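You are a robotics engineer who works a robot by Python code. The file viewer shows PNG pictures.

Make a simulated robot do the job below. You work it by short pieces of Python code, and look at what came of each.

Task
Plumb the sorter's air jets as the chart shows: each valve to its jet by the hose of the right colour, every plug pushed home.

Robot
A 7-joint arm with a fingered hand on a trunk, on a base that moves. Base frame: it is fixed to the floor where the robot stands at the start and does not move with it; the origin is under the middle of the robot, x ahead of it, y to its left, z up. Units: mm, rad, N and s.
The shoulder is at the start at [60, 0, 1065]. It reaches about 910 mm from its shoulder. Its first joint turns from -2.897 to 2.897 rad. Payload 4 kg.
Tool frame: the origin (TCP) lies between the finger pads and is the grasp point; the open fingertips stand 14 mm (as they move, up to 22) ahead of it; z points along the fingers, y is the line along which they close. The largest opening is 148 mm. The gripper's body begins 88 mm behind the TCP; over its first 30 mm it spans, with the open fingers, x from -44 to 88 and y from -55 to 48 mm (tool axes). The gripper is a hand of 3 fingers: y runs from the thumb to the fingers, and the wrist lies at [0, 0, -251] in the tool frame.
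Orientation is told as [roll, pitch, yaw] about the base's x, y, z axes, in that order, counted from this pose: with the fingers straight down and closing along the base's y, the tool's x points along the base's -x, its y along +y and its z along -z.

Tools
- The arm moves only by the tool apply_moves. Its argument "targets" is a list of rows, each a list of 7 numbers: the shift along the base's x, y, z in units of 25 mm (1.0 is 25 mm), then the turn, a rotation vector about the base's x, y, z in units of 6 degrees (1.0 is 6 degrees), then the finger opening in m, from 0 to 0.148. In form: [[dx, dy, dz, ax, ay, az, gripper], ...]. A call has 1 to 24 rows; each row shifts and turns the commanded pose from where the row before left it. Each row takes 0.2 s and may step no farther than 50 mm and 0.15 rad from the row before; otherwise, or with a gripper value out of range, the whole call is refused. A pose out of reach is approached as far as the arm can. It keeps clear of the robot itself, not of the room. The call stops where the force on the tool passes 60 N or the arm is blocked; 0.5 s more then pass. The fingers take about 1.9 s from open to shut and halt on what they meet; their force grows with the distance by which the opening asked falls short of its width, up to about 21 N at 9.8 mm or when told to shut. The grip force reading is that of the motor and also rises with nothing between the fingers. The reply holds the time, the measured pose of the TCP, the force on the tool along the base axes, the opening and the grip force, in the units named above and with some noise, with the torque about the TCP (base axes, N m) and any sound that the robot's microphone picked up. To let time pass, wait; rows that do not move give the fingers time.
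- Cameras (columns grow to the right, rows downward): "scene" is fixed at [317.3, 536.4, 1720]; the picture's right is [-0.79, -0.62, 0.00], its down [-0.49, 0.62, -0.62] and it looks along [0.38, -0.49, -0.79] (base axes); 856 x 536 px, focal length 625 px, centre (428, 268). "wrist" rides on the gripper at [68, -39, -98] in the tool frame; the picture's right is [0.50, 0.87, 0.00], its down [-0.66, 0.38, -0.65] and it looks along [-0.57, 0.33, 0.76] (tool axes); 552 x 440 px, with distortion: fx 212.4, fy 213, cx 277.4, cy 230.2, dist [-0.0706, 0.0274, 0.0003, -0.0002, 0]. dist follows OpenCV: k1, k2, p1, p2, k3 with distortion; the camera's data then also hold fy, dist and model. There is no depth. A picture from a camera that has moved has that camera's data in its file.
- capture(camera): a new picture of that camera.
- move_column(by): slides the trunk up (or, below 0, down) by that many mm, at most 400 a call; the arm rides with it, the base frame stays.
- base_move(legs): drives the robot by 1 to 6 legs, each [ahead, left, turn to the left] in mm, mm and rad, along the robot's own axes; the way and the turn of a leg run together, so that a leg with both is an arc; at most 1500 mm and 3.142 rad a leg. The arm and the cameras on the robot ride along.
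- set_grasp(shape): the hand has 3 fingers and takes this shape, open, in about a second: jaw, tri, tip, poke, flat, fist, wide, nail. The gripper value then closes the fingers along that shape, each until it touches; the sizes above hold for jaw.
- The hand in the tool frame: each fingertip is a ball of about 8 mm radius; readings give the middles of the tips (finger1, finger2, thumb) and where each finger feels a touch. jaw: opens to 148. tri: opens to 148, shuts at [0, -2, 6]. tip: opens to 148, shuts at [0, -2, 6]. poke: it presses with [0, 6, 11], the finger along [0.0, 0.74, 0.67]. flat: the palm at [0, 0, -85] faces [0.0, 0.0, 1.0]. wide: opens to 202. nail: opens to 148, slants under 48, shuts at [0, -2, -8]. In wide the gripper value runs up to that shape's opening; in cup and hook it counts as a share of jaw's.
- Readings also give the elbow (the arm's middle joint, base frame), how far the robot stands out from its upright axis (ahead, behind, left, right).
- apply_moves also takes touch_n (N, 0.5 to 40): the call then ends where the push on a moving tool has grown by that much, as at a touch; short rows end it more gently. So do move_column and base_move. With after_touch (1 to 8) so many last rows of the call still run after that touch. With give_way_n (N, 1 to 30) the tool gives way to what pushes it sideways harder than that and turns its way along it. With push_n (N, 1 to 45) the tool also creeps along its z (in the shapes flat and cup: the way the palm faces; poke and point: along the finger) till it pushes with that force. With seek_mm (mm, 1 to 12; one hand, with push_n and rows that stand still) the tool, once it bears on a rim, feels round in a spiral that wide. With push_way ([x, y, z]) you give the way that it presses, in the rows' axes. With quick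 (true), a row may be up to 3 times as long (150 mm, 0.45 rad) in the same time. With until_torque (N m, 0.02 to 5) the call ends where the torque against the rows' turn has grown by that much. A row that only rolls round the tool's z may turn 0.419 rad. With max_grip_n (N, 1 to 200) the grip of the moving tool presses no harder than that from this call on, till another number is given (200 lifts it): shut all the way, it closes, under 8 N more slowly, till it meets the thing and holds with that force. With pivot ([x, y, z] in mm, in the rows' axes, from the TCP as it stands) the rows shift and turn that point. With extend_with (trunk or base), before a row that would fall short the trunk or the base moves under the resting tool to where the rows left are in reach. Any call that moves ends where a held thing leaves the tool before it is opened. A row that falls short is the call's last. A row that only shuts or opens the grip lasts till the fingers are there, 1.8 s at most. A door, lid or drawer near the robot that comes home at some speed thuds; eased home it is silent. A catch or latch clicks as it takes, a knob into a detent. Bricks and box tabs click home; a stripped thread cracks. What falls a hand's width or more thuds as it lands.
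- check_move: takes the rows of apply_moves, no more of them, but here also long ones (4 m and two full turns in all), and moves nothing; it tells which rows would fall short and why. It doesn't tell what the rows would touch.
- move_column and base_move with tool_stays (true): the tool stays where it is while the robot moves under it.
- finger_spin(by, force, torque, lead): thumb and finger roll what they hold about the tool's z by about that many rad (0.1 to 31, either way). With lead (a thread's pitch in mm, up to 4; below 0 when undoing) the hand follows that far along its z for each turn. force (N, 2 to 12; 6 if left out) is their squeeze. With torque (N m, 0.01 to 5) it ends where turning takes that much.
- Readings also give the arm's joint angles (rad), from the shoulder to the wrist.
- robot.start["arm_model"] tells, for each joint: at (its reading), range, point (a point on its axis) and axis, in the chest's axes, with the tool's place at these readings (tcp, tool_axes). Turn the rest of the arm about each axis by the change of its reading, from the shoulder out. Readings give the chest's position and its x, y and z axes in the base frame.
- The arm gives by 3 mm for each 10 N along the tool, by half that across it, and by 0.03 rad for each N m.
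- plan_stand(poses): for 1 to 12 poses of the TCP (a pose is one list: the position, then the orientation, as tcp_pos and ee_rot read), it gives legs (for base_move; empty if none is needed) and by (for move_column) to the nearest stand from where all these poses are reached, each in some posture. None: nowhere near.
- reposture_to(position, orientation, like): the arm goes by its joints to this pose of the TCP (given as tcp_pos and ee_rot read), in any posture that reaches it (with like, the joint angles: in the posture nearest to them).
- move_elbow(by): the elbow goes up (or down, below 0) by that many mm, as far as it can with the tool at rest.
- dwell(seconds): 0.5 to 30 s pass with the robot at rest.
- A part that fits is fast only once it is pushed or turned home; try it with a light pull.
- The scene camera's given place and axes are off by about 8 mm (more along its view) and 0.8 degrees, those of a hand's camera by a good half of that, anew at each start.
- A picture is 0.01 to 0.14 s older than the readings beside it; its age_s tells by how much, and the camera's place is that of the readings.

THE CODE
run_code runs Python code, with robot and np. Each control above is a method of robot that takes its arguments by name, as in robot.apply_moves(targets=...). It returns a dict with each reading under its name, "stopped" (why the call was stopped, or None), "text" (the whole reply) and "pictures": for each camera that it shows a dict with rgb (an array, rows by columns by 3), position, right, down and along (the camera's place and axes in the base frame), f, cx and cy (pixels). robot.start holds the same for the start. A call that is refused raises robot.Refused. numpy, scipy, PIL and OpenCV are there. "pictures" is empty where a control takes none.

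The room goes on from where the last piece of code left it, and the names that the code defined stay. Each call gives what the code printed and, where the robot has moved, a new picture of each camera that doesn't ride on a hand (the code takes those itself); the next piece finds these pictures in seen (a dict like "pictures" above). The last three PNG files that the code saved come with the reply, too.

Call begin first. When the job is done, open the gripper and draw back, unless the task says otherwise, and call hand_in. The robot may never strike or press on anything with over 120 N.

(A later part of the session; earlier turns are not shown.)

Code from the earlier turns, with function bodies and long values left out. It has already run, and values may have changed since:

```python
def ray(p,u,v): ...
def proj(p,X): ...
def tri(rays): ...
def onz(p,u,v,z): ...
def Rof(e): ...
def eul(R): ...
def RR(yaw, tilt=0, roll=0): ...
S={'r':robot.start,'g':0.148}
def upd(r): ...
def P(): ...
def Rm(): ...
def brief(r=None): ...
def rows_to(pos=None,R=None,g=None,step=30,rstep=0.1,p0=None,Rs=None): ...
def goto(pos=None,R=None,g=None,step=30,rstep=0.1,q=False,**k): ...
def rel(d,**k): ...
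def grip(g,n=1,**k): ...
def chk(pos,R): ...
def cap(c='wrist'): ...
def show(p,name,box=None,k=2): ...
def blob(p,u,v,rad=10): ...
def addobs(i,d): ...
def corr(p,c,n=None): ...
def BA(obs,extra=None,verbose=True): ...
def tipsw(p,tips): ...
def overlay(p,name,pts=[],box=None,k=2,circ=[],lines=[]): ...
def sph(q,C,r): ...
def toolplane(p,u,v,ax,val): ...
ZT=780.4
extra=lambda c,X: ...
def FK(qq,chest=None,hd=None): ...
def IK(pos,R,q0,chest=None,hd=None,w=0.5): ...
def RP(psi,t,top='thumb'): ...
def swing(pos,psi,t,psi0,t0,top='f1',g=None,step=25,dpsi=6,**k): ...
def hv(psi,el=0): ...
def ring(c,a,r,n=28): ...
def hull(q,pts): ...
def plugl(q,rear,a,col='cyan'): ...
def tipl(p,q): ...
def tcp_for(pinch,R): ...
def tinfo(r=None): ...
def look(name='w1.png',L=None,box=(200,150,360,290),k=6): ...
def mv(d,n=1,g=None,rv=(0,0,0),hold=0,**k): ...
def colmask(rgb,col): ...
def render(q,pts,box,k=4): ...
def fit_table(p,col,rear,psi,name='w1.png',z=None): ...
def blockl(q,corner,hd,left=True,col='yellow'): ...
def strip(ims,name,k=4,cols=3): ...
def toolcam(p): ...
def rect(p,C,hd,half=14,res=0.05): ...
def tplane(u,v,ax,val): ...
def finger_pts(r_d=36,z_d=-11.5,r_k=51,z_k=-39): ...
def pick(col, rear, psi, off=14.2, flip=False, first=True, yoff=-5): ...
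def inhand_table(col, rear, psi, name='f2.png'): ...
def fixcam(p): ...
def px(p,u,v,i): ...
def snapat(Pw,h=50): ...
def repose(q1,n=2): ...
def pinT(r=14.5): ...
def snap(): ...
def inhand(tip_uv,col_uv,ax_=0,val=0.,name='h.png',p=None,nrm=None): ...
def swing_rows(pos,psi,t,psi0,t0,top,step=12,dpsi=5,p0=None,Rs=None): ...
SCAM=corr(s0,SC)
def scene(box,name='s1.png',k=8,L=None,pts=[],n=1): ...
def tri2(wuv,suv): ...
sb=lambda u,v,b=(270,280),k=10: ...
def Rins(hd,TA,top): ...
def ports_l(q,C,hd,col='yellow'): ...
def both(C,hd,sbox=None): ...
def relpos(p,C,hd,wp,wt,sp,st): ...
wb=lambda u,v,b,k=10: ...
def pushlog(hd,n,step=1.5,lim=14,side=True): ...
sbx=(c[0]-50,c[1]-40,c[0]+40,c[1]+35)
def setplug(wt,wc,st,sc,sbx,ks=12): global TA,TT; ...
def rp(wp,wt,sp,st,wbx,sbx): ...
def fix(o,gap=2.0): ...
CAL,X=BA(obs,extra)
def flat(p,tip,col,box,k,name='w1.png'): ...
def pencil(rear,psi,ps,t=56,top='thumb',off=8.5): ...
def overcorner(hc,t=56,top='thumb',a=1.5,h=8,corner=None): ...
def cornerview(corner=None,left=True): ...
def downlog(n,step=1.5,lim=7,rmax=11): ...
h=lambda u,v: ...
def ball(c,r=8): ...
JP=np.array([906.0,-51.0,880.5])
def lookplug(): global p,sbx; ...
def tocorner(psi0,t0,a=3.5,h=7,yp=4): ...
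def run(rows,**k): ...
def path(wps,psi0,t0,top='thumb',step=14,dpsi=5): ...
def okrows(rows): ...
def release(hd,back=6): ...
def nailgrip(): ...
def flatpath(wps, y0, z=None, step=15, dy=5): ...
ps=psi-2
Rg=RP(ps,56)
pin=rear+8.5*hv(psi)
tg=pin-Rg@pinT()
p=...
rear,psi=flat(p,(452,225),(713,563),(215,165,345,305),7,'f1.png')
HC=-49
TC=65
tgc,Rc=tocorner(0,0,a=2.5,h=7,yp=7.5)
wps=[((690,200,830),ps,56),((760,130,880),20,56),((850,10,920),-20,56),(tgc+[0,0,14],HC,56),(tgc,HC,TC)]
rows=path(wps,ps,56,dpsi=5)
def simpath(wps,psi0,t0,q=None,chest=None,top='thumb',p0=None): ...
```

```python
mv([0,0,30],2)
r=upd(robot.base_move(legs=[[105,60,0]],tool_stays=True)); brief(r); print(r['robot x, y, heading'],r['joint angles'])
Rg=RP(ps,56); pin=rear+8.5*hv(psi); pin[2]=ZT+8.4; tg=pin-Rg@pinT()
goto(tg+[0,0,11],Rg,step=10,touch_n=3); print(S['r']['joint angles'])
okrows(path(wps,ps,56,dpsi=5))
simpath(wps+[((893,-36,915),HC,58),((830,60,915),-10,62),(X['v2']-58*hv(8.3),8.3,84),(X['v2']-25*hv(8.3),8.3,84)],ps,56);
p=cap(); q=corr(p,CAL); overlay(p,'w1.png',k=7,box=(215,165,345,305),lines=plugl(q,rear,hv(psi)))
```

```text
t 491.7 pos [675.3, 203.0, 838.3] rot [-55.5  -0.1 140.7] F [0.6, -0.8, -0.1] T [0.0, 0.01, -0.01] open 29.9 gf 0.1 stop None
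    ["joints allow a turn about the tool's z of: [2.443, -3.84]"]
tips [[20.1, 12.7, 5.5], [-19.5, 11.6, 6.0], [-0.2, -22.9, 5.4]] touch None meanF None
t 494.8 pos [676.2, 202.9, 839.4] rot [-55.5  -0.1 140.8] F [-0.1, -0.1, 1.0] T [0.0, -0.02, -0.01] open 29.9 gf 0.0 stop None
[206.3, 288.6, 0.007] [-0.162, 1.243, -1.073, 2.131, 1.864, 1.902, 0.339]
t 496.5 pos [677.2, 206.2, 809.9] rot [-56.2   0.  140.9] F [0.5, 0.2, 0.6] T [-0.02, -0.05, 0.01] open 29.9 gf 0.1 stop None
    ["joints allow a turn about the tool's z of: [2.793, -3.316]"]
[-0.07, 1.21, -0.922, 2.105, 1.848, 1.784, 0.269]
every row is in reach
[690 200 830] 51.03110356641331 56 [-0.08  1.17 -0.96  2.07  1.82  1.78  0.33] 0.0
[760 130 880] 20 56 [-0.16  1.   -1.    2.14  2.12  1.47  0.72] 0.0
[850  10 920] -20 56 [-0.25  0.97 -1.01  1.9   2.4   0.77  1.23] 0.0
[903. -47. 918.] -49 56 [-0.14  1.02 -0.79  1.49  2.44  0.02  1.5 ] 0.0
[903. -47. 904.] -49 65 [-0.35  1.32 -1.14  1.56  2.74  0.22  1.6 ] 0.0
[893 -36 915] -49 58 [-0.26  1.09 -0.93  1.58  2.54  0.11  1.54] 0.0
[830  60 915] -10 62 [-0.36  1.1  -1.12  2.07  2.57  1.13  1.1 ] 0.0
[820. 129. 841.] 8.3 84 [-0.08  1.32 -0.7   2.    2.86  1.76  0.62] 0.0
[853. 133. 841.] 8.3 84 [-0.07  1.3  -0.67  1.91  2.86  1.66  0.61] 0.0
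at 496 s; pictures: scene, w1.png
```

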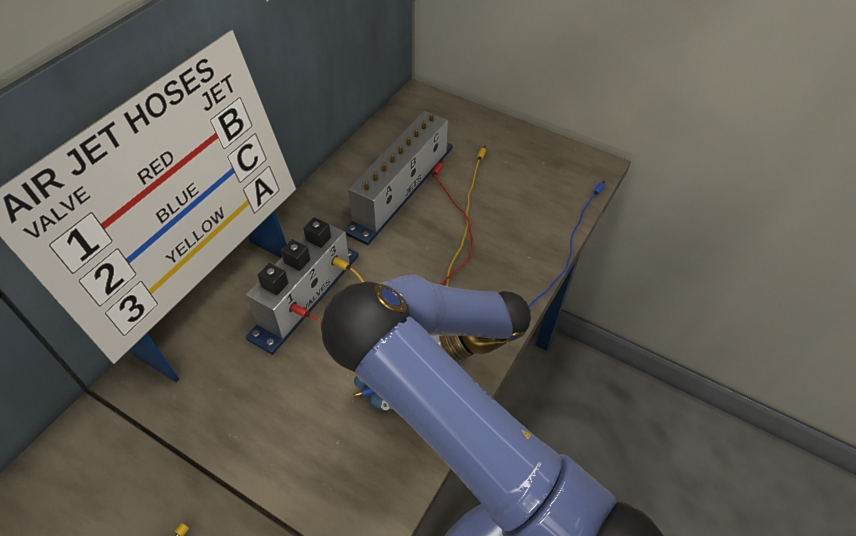

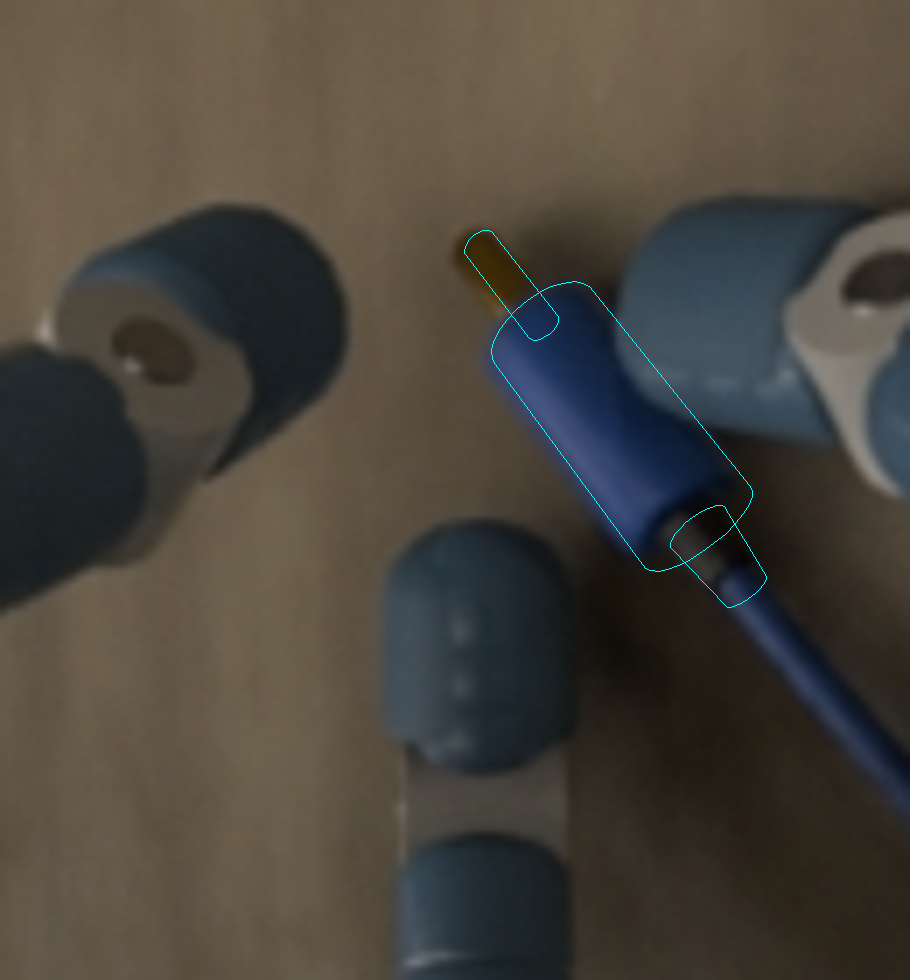

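```python
rear,psi=flat(p,(473,249),(736,584),(215,165,345,305),7,'f1.png')
pencil(rear,psi,ps,off=8.0)
```

```text
tip [697.03 233.28 786.9 ] col [667.78 193.85 786.9 ] len 49.09306708373179 rear [672.28 199.91 786.9 ] psi 53.43805521869742
corr [-0.52 -0.32 -4.96]
t 497.5 pos [677.3, 206.0, 803.7] rot [-56.1   0.  140.9] F [-0.6, 0.0, -0.5] T [-0.01, 0.0, 0.0] open 24.4 gf 3.4 stop None
    ['mean force: [-0.17, -0.33, -0.41]', "joints allow a turn about the tool's z of: [2.793, -3.316]"]
tips [[14.4, 8.2, 5.0], [-14.3, 8.3, 4.7], [0.3, -18.8, 5.6]] touch None meanF [-0.17, -0.33, -0.41]
t 499.5 pos [676.2, 205.2, 799.3] rot [-56.2   0.  140.9] F [0.7, 0.0, 4.6] T [0.02, -0.01, -0.01] open 21.3 gf 0.0 stop stopped in row 8: the force on the tool changed by as much as was asked; the commanded pose now lies on the row's line, as far along as the tool got
    ['touch: [[19.3, 15.1, 10.7], [-19.2, 14.4, 11.2], -]', "joints allow a turn about the tool's z of: [2.793, -3.316]", "stopped in row 8: the force on the tool changed by as much as was asked; the commanded pose now lies on the row's line, as far along as the tool got"]
tips [[16.0, 8.2, 6.2], [-15.9, 7.8, 6.9], [-0.3, -19.5, 5.7]] touch [[19.3, 15.1, 10.7], [-19.2, 14.4, 11.2], None] meanF None
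t 500.6 pos [675.8, 206.9, 799.1] rot [-56.4   0.  140.8] F [0.5, 1.1, 4.9] T [0.01, 0.0, 0.0] open 22.3 gf 0.2 stop None
    ['mean force: [-0.03, 1.29, 5.08]', 'touch: [[18.7, 15.8, 11.5], [-19.6, 15.9, 11.7], -]', "joints allow a turn about the tool's z of: [2.793, -3.316]"]
tips [[15.6, 8.7, 6.1], [-16.2, 9.7, 5.3], [-0.3, -19.5, 5.7]] touch [[18.7, 15.8, 11.5], [-19.6, 15.9, 11.7], None] meanF [-0.03, 1.29, 5.08]
t 502.7 pos [677.4, 205.9, 795.7] rot [-56.3   0.  140.9] F [-0.4, 0.5, 2.2] T [0.0, -0.05, -0.01] open 6.3 gf 5.1 stop None
    ['mean force: [-0.48, 0.39, 2.83]', 'touch: [[5.3, 6.7, 5.7], [-8.2, 5.5, 6.1], [0.0, -1.2, 9.5]]', "joints allow a turn about the tool's z of: [2.793, -3.316]"]
tips [[11.7, 4.7, 6.5], [-13.1, 4.8, 5.8], [-0.6, -6.8, 5.4]] touch [[5.3, 6.7, 5.7], [-8.2, 5.5, 6.1], [0.0, -1.2, 9.5]] meanF [-0.48, 0.39, 2.83]
t 503.5 pos [677.3, 206.0, 795.3] rot [-56.3   0.  140.9] F [-1.4, 0.9, 3.9] T [0.02, -0.01, -0.01] open 7.6 gf 5.3 stop None
    ['mean force: [-0.38, 0.51, 2.62]', 'touch: [[6.0, 5.8, 5.4], [-6.6, 5.6, 6.9], [0.2, -2.2, 7.5]]', "joints allow a turn about the tool's z of: [2.793, -3.316]"]
tips [[11.7, 4.7, 6.5], [-12.4, 5.1, 5.1], [-0.6, -6.8, 5.4]] touch [[6.0, 5.8, 5.4], [-6.6, 5.6, 6.9], [0.2, -2.2, 7.5]] meanF [-0.38, 0.51, 2.62]
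t 504.4 pos [676.1, 205.1, 802.2] rot [-56.2   0.  140.8] F [-0.2, 0.3, 0.2] T [-0.03, 0.02, 0.02] open 7.7 gf 5.1 stop None
    ['touch: [[6.8, 7.2, 6.6], [-7.0, 7.0, 5.7], [0.3, -1.8, 7.7]]', "joints allow a turn about the tool's z of: [2.793, -3.316]"]
tips [[11.7, 4.7, 6.5], [-13.4, 6.1, 4.9], [-0.6, -6.8, 5.4]] touch [[6.8, 7.2, 6.6], [-7.0, 7.0, 5.7], [0.3, -1.8, 7.7]] meanF None
at 504 s; pictures: scene, f1.png, w2.png
```

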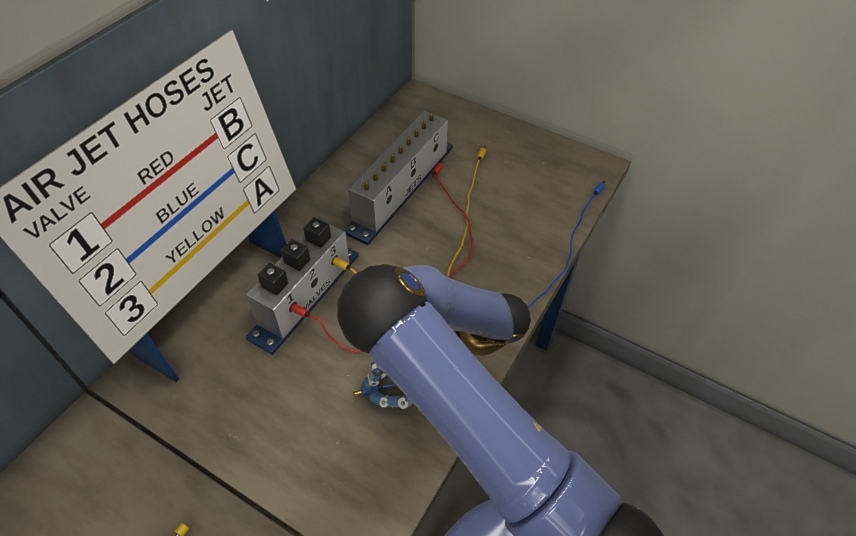

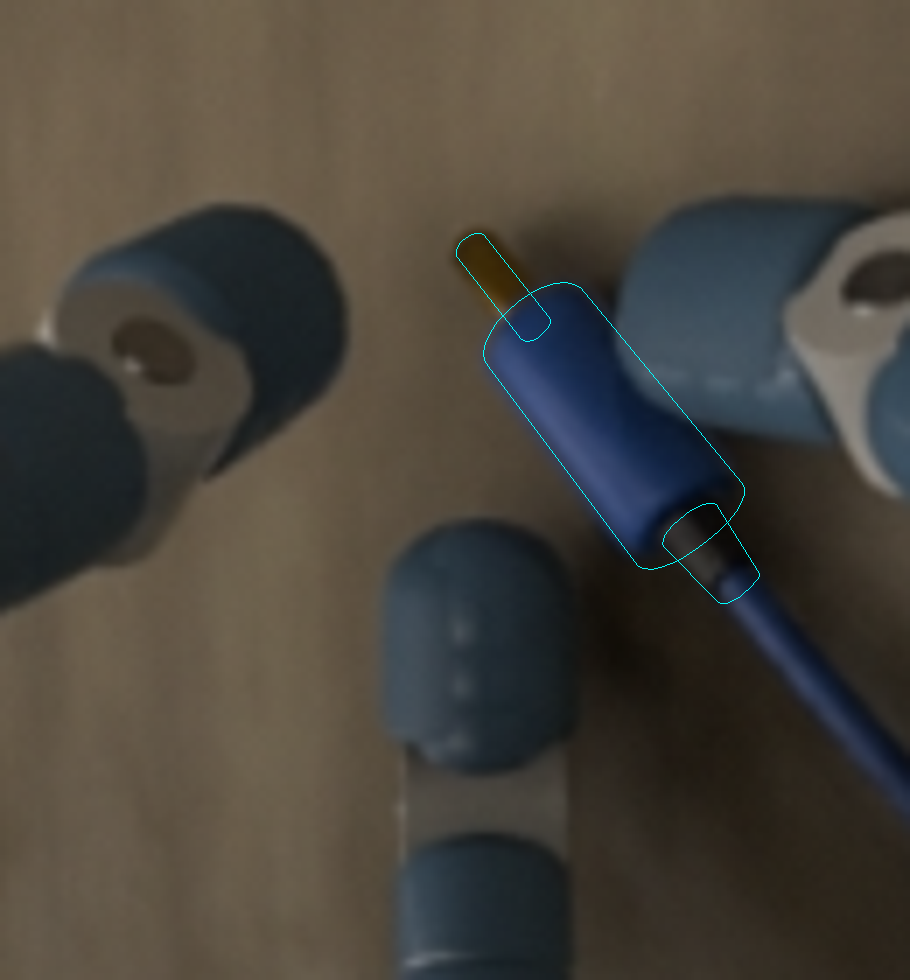

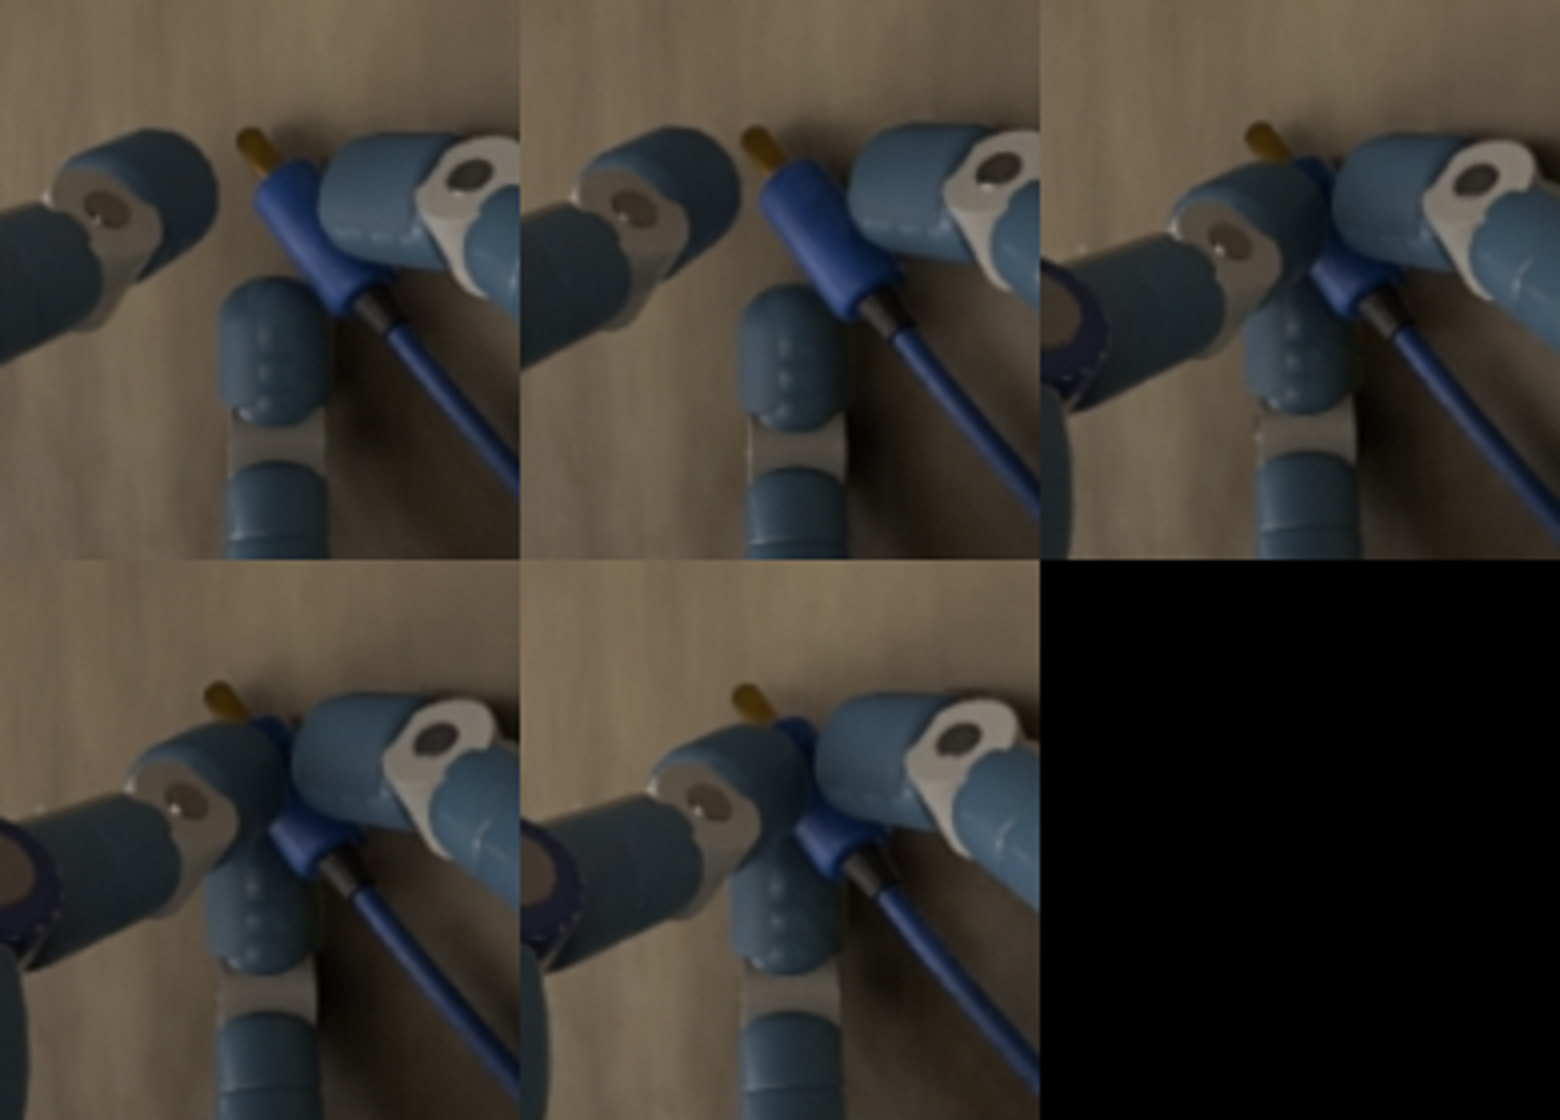

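```python
wps=[((690,200,830),ps,56),((775,140,880),20,56),((850,10,920),-20,56),(tgc+[0,0,14],HC,56),(tgc+[0,0,2],HC,TC)]
rows=path(wps,ps,56,dpsi=4.5)
if okrows(rows):
    r=run(rows,max_grip_n=4); brief(r); tinfo(); print(r['joint angles'],r['elbow'])
    d=tgc-P(); mv(d,2,hold=2,touch_n=2.5)
    p=cap(); q=corr(fixcam(p),CAL); overlay(p,'w1.png',k=7,box=(215,165,345,305),lines=blockl(q,JP,7.4))
```

```text
every row is in reach
t 511.9 pos [903.5, -46.9, 905.2] rot [-64.7  -0.1  41.1] F [0.2, -0.4, -0.4] T [-0.03, 0.01, 0.01] open 5.5 gf 3.8 stop None
    ['touch: [[6.0, 6.8, 7.9], [-7.0, 7.0, 7.4], [-0.3, 0.9, 8.9]]', "joints allow a turn about the tool's z of: [1.571, -5.934]"]
tips [[11.6, 4.8, 5.2], [-12.2, 4.6, 6.6], [0.1, -5.2, 3.8]] touch [[6.0, 6.8, 7.9], [-7.0, 7.0, 7.4], [-0.3, 0.9, 8.9]] meanF None
[-0.358, 1.332, -1.157, 1.566, 2.655, 0.229, 1.696] [582.5, 373.7, 1130.7]
t 512.9 pos [901.0, -48.9, 906.3] rot [-64.9   0.1  41.1] F [-0.7, 0.6, 0.6] T [0.01, -0.02, 0.0] open 5.4 gf 4.4 stop None
    ['mean force: [-0.29, -0.04, 0.09]', 'touch: [[6.1, 7.5, 6.8], [-6.9, 6.7, 7.4], [1.3, 1.1, 8.3]]', "joints allow a turn about the tool's z of: [1.571, -5.934]"]
tips [[11.6, 4.8, 5.2], [-12.5, 4.8, 6.0], [0.1, -5.2, 3.8]] touch [[6.1, 7.5, 6.8], [-6.9, 6.7, 7.4], [1.3, 1.1, 8.3]] meanF [-0.29, -0.04, 0.09]
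at 513 s; pictures: scene, w1.png
```

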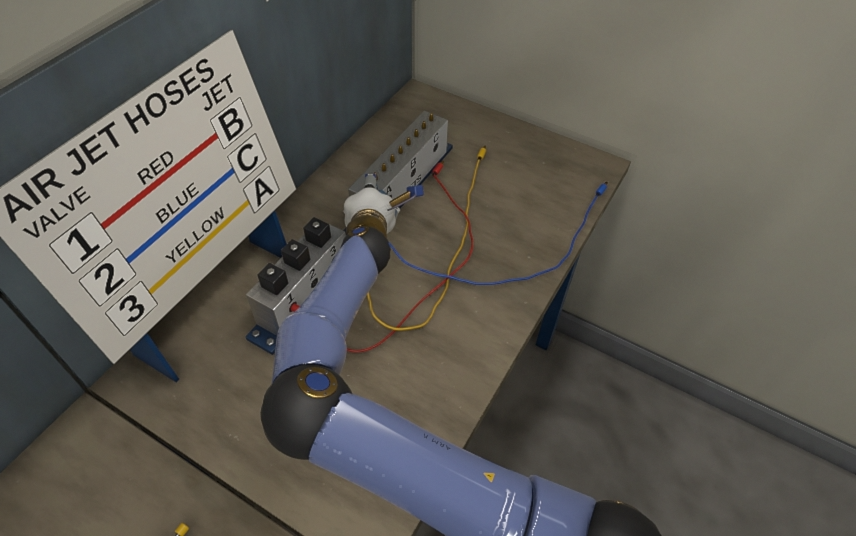

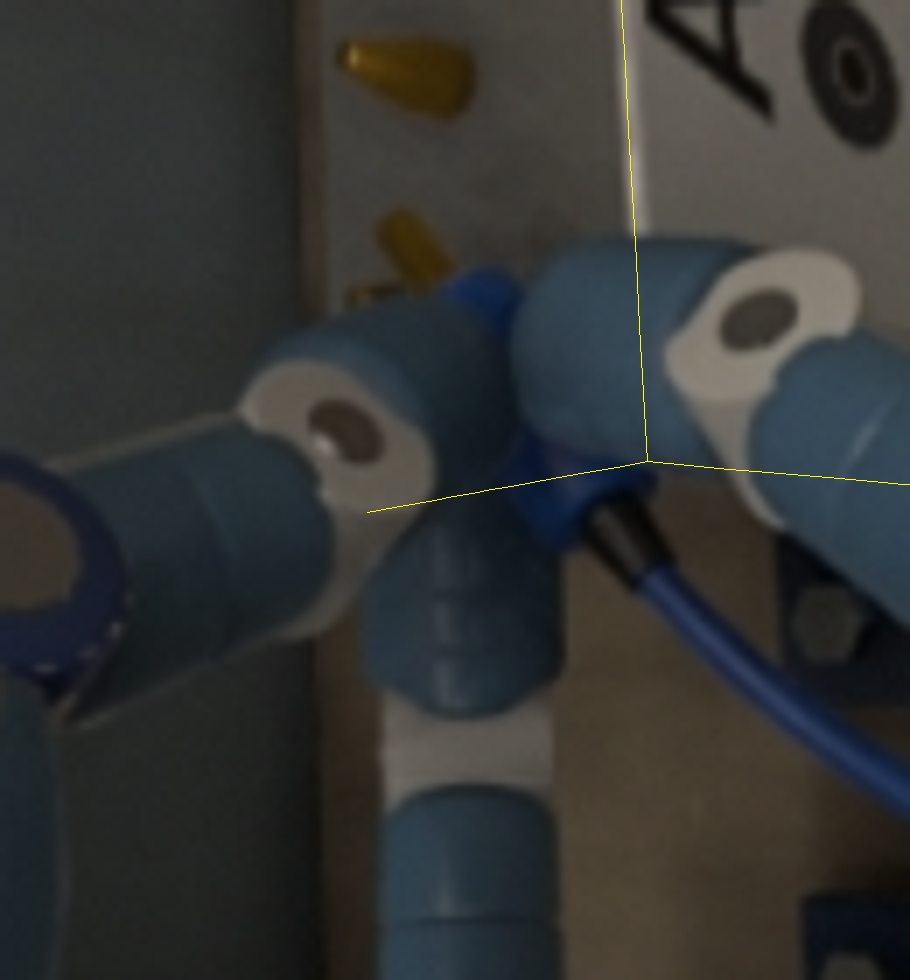

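```python
def dz(z,g): return [0,0,z/25,0,0,0,g]
def st(r): print(r['tcp_pos'],'F',r.get('mean force',r['wrist_force']),'op',r['opening'],'gf',r['grasp_force'],r['fingertips'],r.get('touch'),r['stopped'] and 'STOP')
def deepen1():
    ims=[]
    r=run([dz(-1.2,0)]*9,touch_n=2.5); st(r); ims.append(snap())
    if not r['stopped']: return
    r=run([dz(-1.5,0),dz(-1.5,.0095),dz(-1.5,.0095)]+[dz(0,.0095)]*3); st(r); ims.append(snap())
    if r['mean force'][2]<9:
        r=run([dz(-1.3,.0095),dz(-1.2,.013),dz(-1.0,.013)]+[dz(0,.013)]*3); st(r); ims.append(snap())
    if r['mean force'][2]<10:
        r=run([dz(-.8,.0162)]+[dz(0,.0162)]*4); st(r); ims.append(snap())
    r=run([dz(0,0)]*4,max_grip_n=6); st(r); ims.append(snap())
    strip(ims,'w1.png',k=4,cols=3)
deepen1()
```

```text
[902.3, -46.5, 900.2] F [0.3, -0.4, 1.3] op 7.0 gf 3.9 [[11.6, 4.8, 5.2], [-12.5, 4.8, 6.0], [0.1, -5.2, 3.8]] [[6.2, 6.9, 6.9], [-7.2, 7.1, 7.1], [1.6, 0.2, 7.4]] STOP
[902.2, -47.6, 897.3] F [-0.33, 0.16, 2.8] op 10.6 gf 0.1 [[12.8, 5.7, 4.4], [-13.8, 6.7, 6.0], [0.4, -8.0, 3.7]] [[6.4, 6.4, 6.0], [-6.9, 6.7, 6.3], [-0.7, -2.0, 6.4]] None
[901.6, -47.0, 892.5] F [-0.37, 0.96, 3.65] op 14.4 gf 3.1 [[13.4, 7.4, 5.3], [-12.8, 7.1, 5.0], [0.8, -12.0, 5.5]] [[7.0, 5.1, 3.5], [-6.2, 3.9, 4.2], [0.4, -6.6, 7.4]] None
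[901.5, -48.3, 891.9] F [-0.45, 0.06, 1.58] op 16.7 gf 0.1 [[13.8, 7.2, 4.9], [-13.1, 8.0, 4.9], [0.0, -13.7, 4.9]] [None, None, [-0.4, -8.0, 8.1]] None
[903.7, -46.8, 892.3] F [0.11, 1.05, 1.32] op 11.9 gf 4.6 [[12.0, 7.0, 6.0], [-12.1, 5.6, 6.2], [0.0, -13.2, 6.1]] [[6.2, 4.3, 4.2], [-8.0, 3.8, 7.6], [0.4, -8.5, 8.9]] None
at 521 s; pictures: scene, w1.png
```

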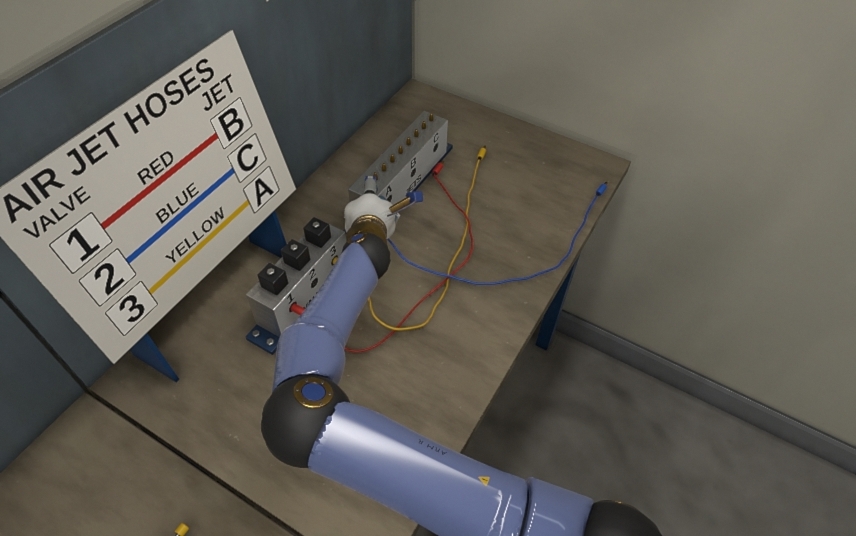

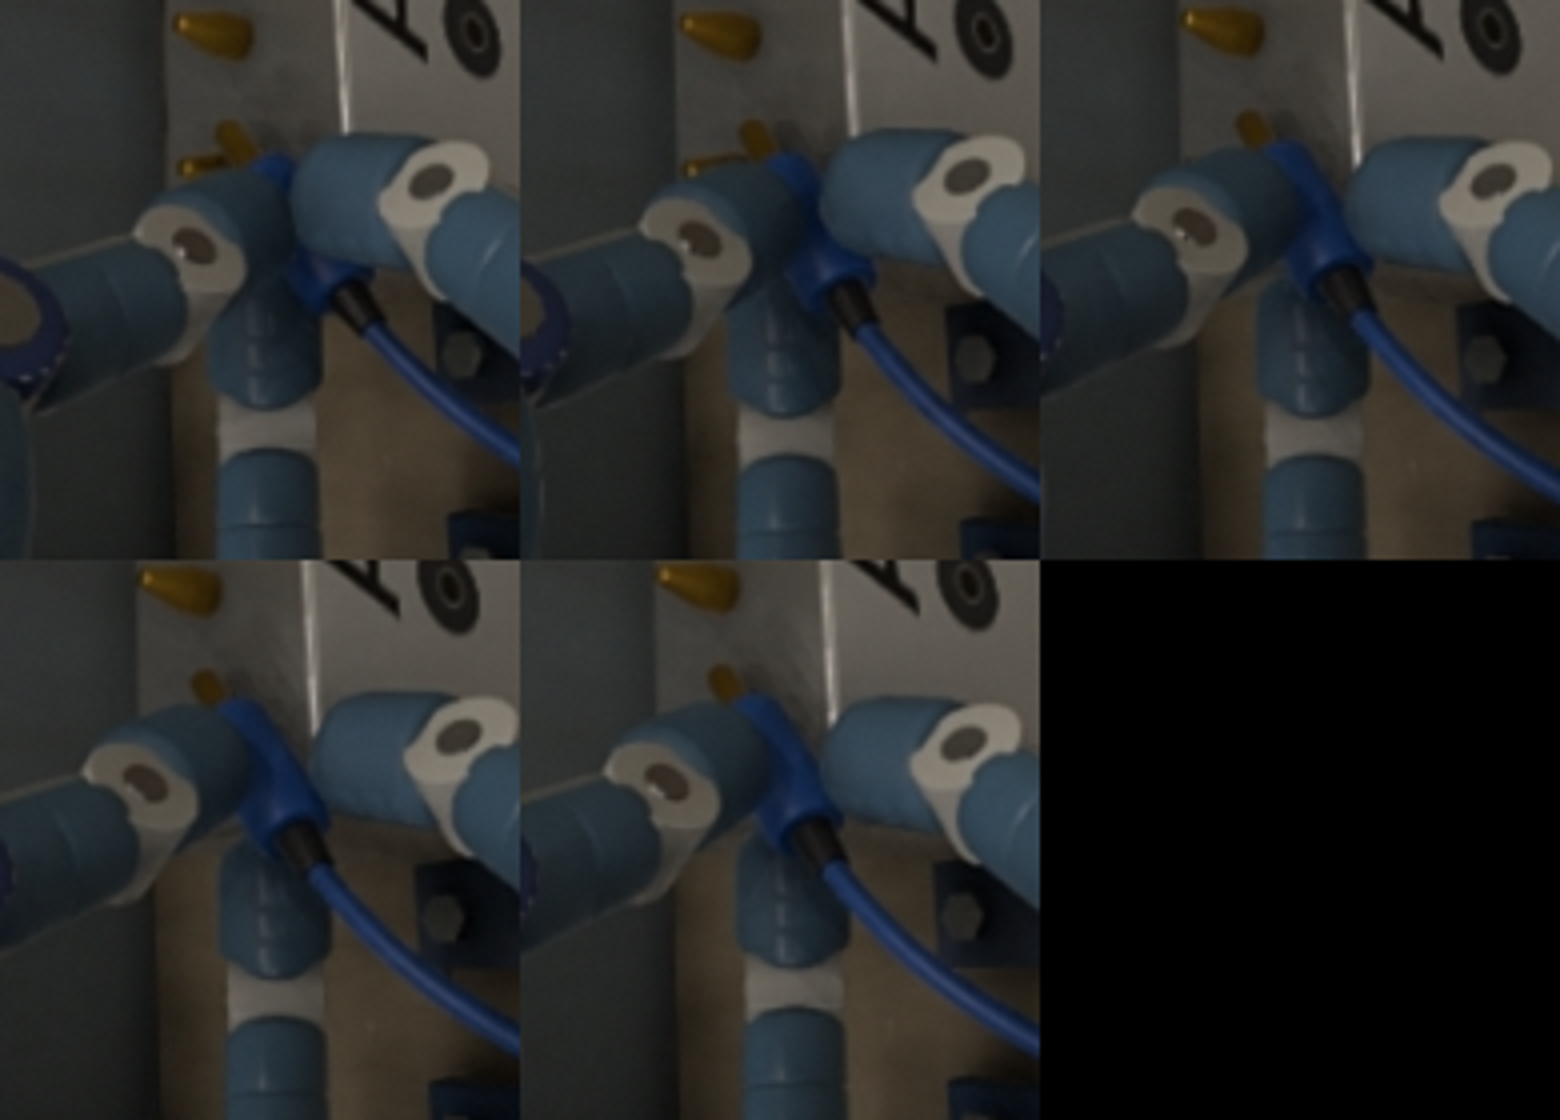

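```python
def deepen2(down=2.8):
    ims=[]
    b=-2.0*hv(HC)/25
    r=run([[0,0,1.0/25,0,0,0,0],[b[0],b[1],0,0,0,0,0],dz(0,0),dz(-1.0,0),dz(-down/2,0),dz(-down/2,0),dz(0,0),dz(0,0)]); st(r); ims.append(snap())
    r=run([dz(-1.0,0),dz(-.5,.0175)]+[dz(0,.0175)]*3); st(r); ims.append(snap())
    r=run([dz(0,0)]*4,max_grip_n=6); st(r); ims.append(snap())
    b=(-6*hv(HC)+[0,0,5])/25/5
    r=run([[*map(float,b),0,0,0,0]]*5+[dz(0,0)]*2); st(r); ims.append(snap())
    r=run([dz(0,0)]*6,max_grip_n=20); st(r); ims.append(snap())
    strip(ims,'w1.png',k=4,cols=3)
deepen2()
```

```text
[900.6, -45.4, 890.5] F [0.24, -0.23, 3.81] op 12.9 gf 5.8 [[11.8, 5.0, 4.3], [-11.3, 6.2, 6.3], [-0.5, -13.8, 5.4]] [[6.4, 4.6, 4.4], [-5.9, 2.9, 4.9], [0.4, -8.4, 8.5]] None
[899.9, -45.8, 887.6] F [-1.47, 0.76, 3.68] op 17.7 gf 0.2 [[14.0, 5.9, 5.4], [-13.3, 6.9, 6.5], [-0.2, -18.2, 6.5]] [None, None, [0.3, -12.4, 7.8]] None
[900.5, -45.4, 886.8] F [-0.19, 0.29, 1.72] op 13.9 gf 5.6 [[10.0, 5.0, 4.7], [-8.8, 5.9, 6.2], [-0.2, -18.2, 6.5]] [[5.0, 0.5, 4.5], [-5.6, 0.6, 6.8], [0.1, -12.5, 7.2]] None
[895.4, -40.2, 891.7] F [-0.26, 0.3, -0.34] op 14.2 gf 6.1 [[10.0, 5.0, 4.7], [-8.5, 4.6, 5.2], [-0.2, -18.2, 6.5]] [[5.2, 1.3, 3.9], [-5.3, 0.9, 4.6], [0.1, -12.7, 8.3]] None
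[895.3, -40.3, 891.6] F [-0.04, 0.07, -0.25] op 14.4 gf 19.8 [[8.1, 4.0, 3.6], [-7.6, 3.1, 5.1], [0.1, -17.3, 4.8]] [[5.1, 0.9, 3.4], [-4.0, -0.6, 4.2], [0.7, -12.8, 5.8]] None
at 528 s; pictures: scene, w1.png
```

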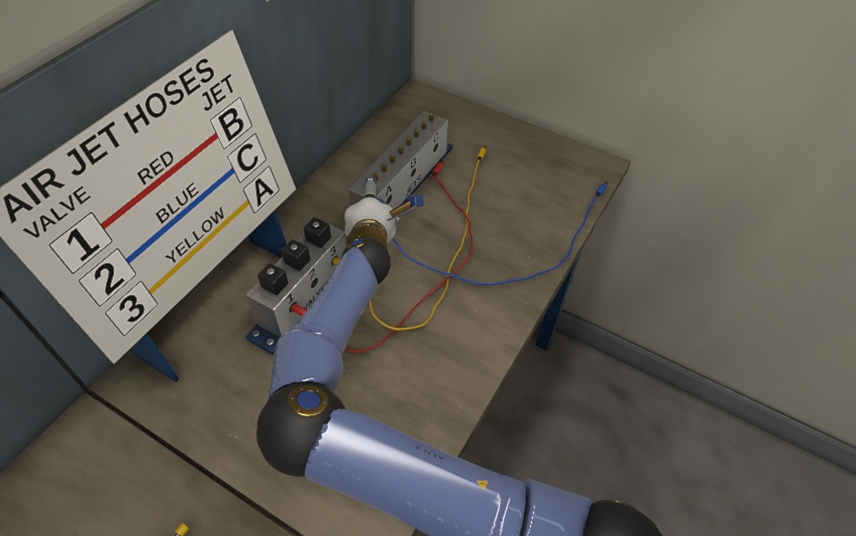

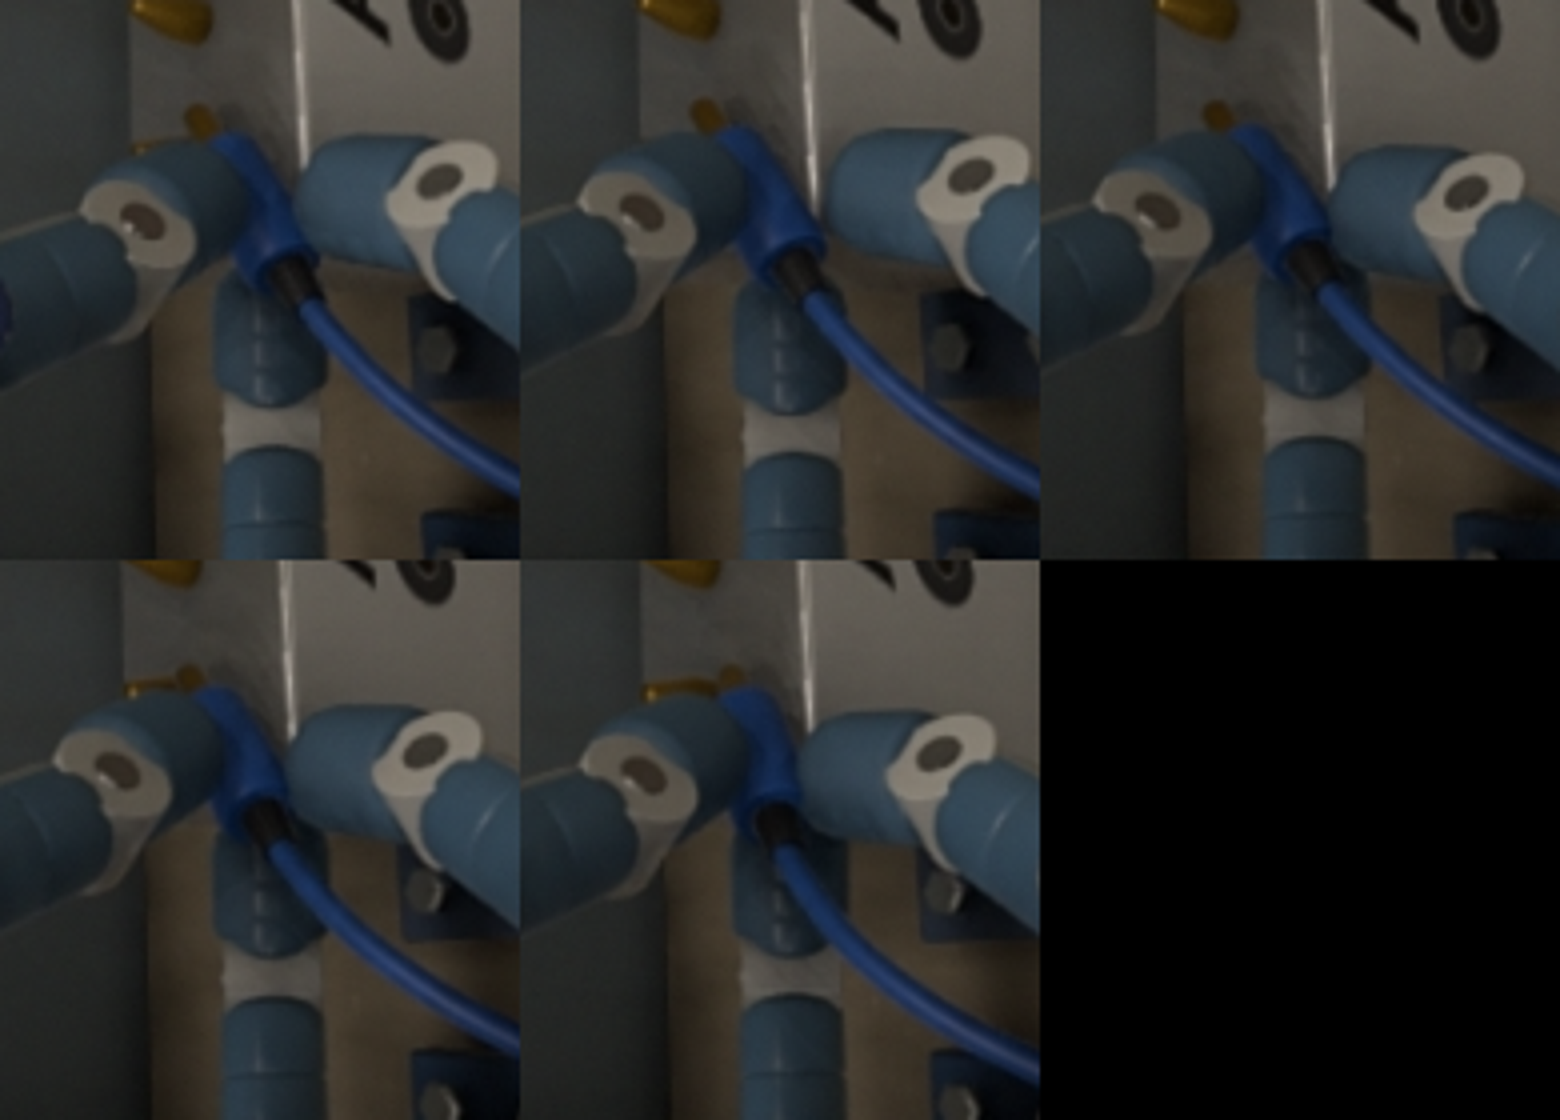

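```python
C=X['v2'].copy(); HD=8.3
pos=C-62*hv(HD)+[0,0,3]
rows=path([((890,-33,918),HC,58),((825,70,920),-10,62),(pos+[-5,0,45],HD,72),(pos,HD,78)],HC,65,dpsi=4)
if okrows(rows):
    r=run(rows,max_grip_n=9); brief(r); tinfo(); print(r['joint angles'],r['elbow'])
    mv([0,0,0],3,max_grip_n=20); lookplug()
```

```text
every row is in reach
t 533.0 pos [818.4, 127.0, 844.7] rot [-77.8   0.1  98.5] F [0.1, 0.5, 0.1] T [-0.03, 0.06, 0.0] open 15.1 gf 8.9 stop None
    ['touch: [[4.3, 1.4, 2.8], [-4.7, 0.3, 3.6], [-0.3, -12.0, 6.5]]', "joints allow a turn about the tool's z of: [4.538, -3.665]"]
tips [[9.1, 4.1, 4.5], [-7.9, 3.3, 5.5], [-0.6, -17.7, 4.9]] touch [[4.3, 1.4, 2.8], [-4.7, 0.3, 3.6], [-0.3, -12.0, 6.5]] meanF None
[-0.208, 1.367, -0.866, 2.04, 2.868, 1.709, 0.782] [595.3, 332.8, 1116.5]
t 533.7 pos [818.6, 126.6, 844.5] rot [-77.8   0.   98.5] F [-0.4, 0.0, -1.1] T [0.04, -0.01, 0.0] open 14.7 gf 20.3 stop None
    ['mean force: [0.24, 0.26, -0.14]', 'touch: [[5.8, 1.0, 4.4], [-3.4, 0.3, 3.6], [-0.1, -11.4, 4.8]]', "joints allow a turn about the tool's z of: [4.538, -3.665]"]
tips [[8.7, 5.4, 3.7], [-7.1, 4.3, 3.4], [0.5, -16.2, 4.7]] touch [[5.8, 1.0, 4.4], [-3.4, 0.3, 3.6], [-0.1, -11.4, 4.8]] meanF [0.24, 0.26, -0.14]
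(np.int64(293), np.int64(255), np.int64(373), np.int64(335))
at 534 s; pictures: scene, w1.png, s1.png
```

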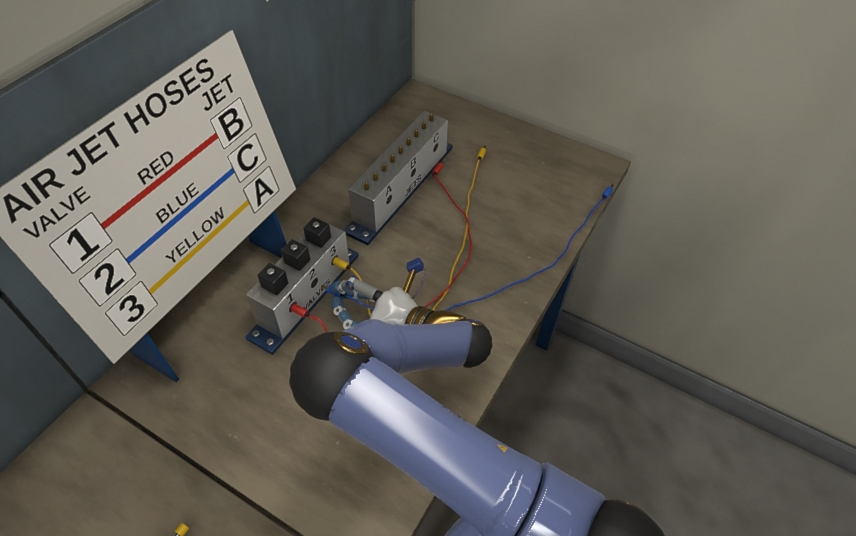

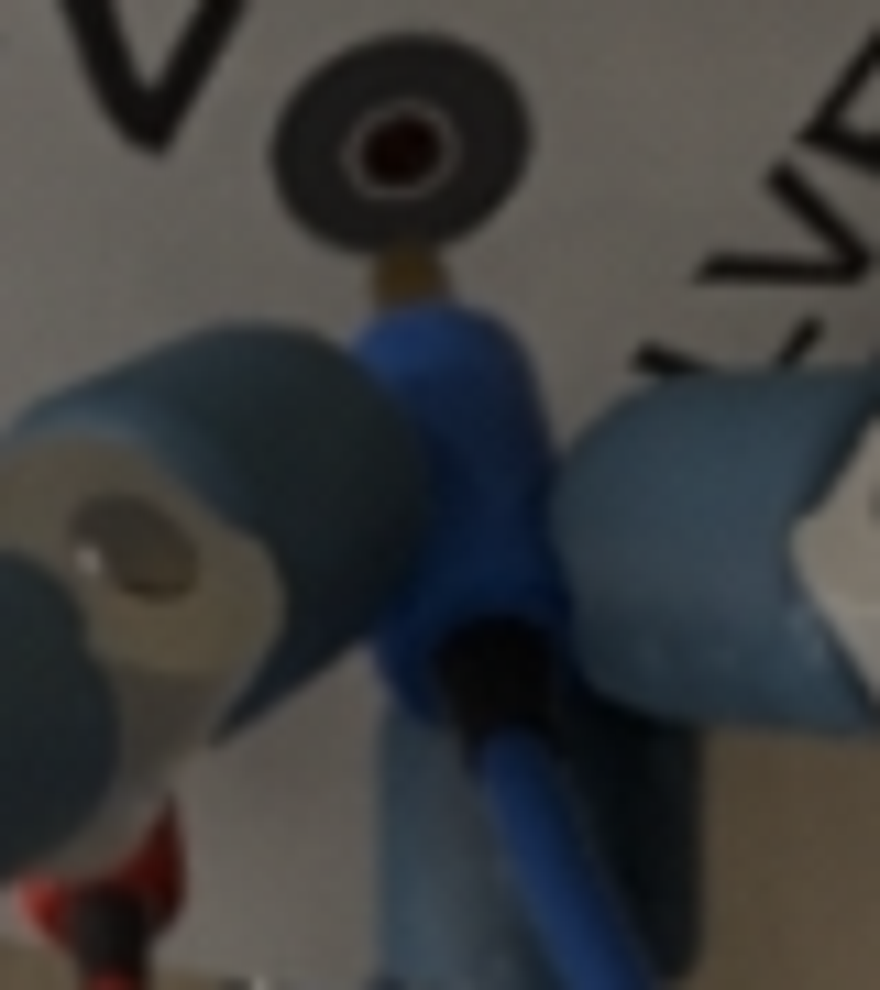

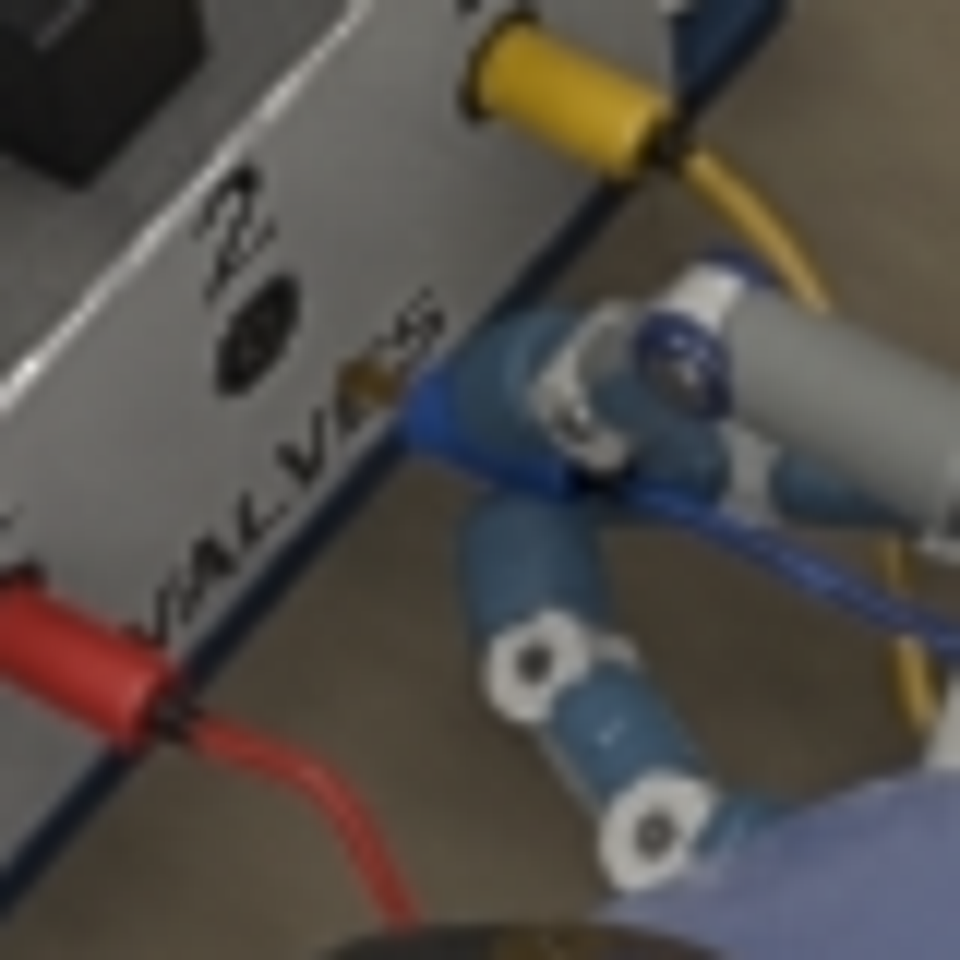

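```python
s=scene((540,140,650,280),name='s2.png',k=8,n=3)
for nm,uv,z in [('plug',(608.5,191),ZT+6.5),('corner',(630,161.5),ZT),('edge',(580,250),ZT)]: print(nm,onz(SCAM,*uv,z))
setplug((408,266),(512,745),(352,380),(622,490),sbx)
```

```text
plug [ 606.14 -455.41  786.9 ]
corner [ 616.47 -576.44  780.4 ]
edge [ 571.31 -279.31  780.4 ]
stereo [-2.35 -8.32 41.82] [-0.91 -1.53 -5.02] 0.9 0.2 47.360184938420765 [-0.03 -0.14  0.99]
tip [ 0.   -9.6  37.76] collar [ 0.   -2.06 -6.22] len 44.61736005805611 axis [ 0.   -0.17  0.99] pitch 80.26913002967896
[-1.18 -8.96 39.79] [-0.02 -0.16  0.99]
at 534 s; pictures: s2.png, h.png
```

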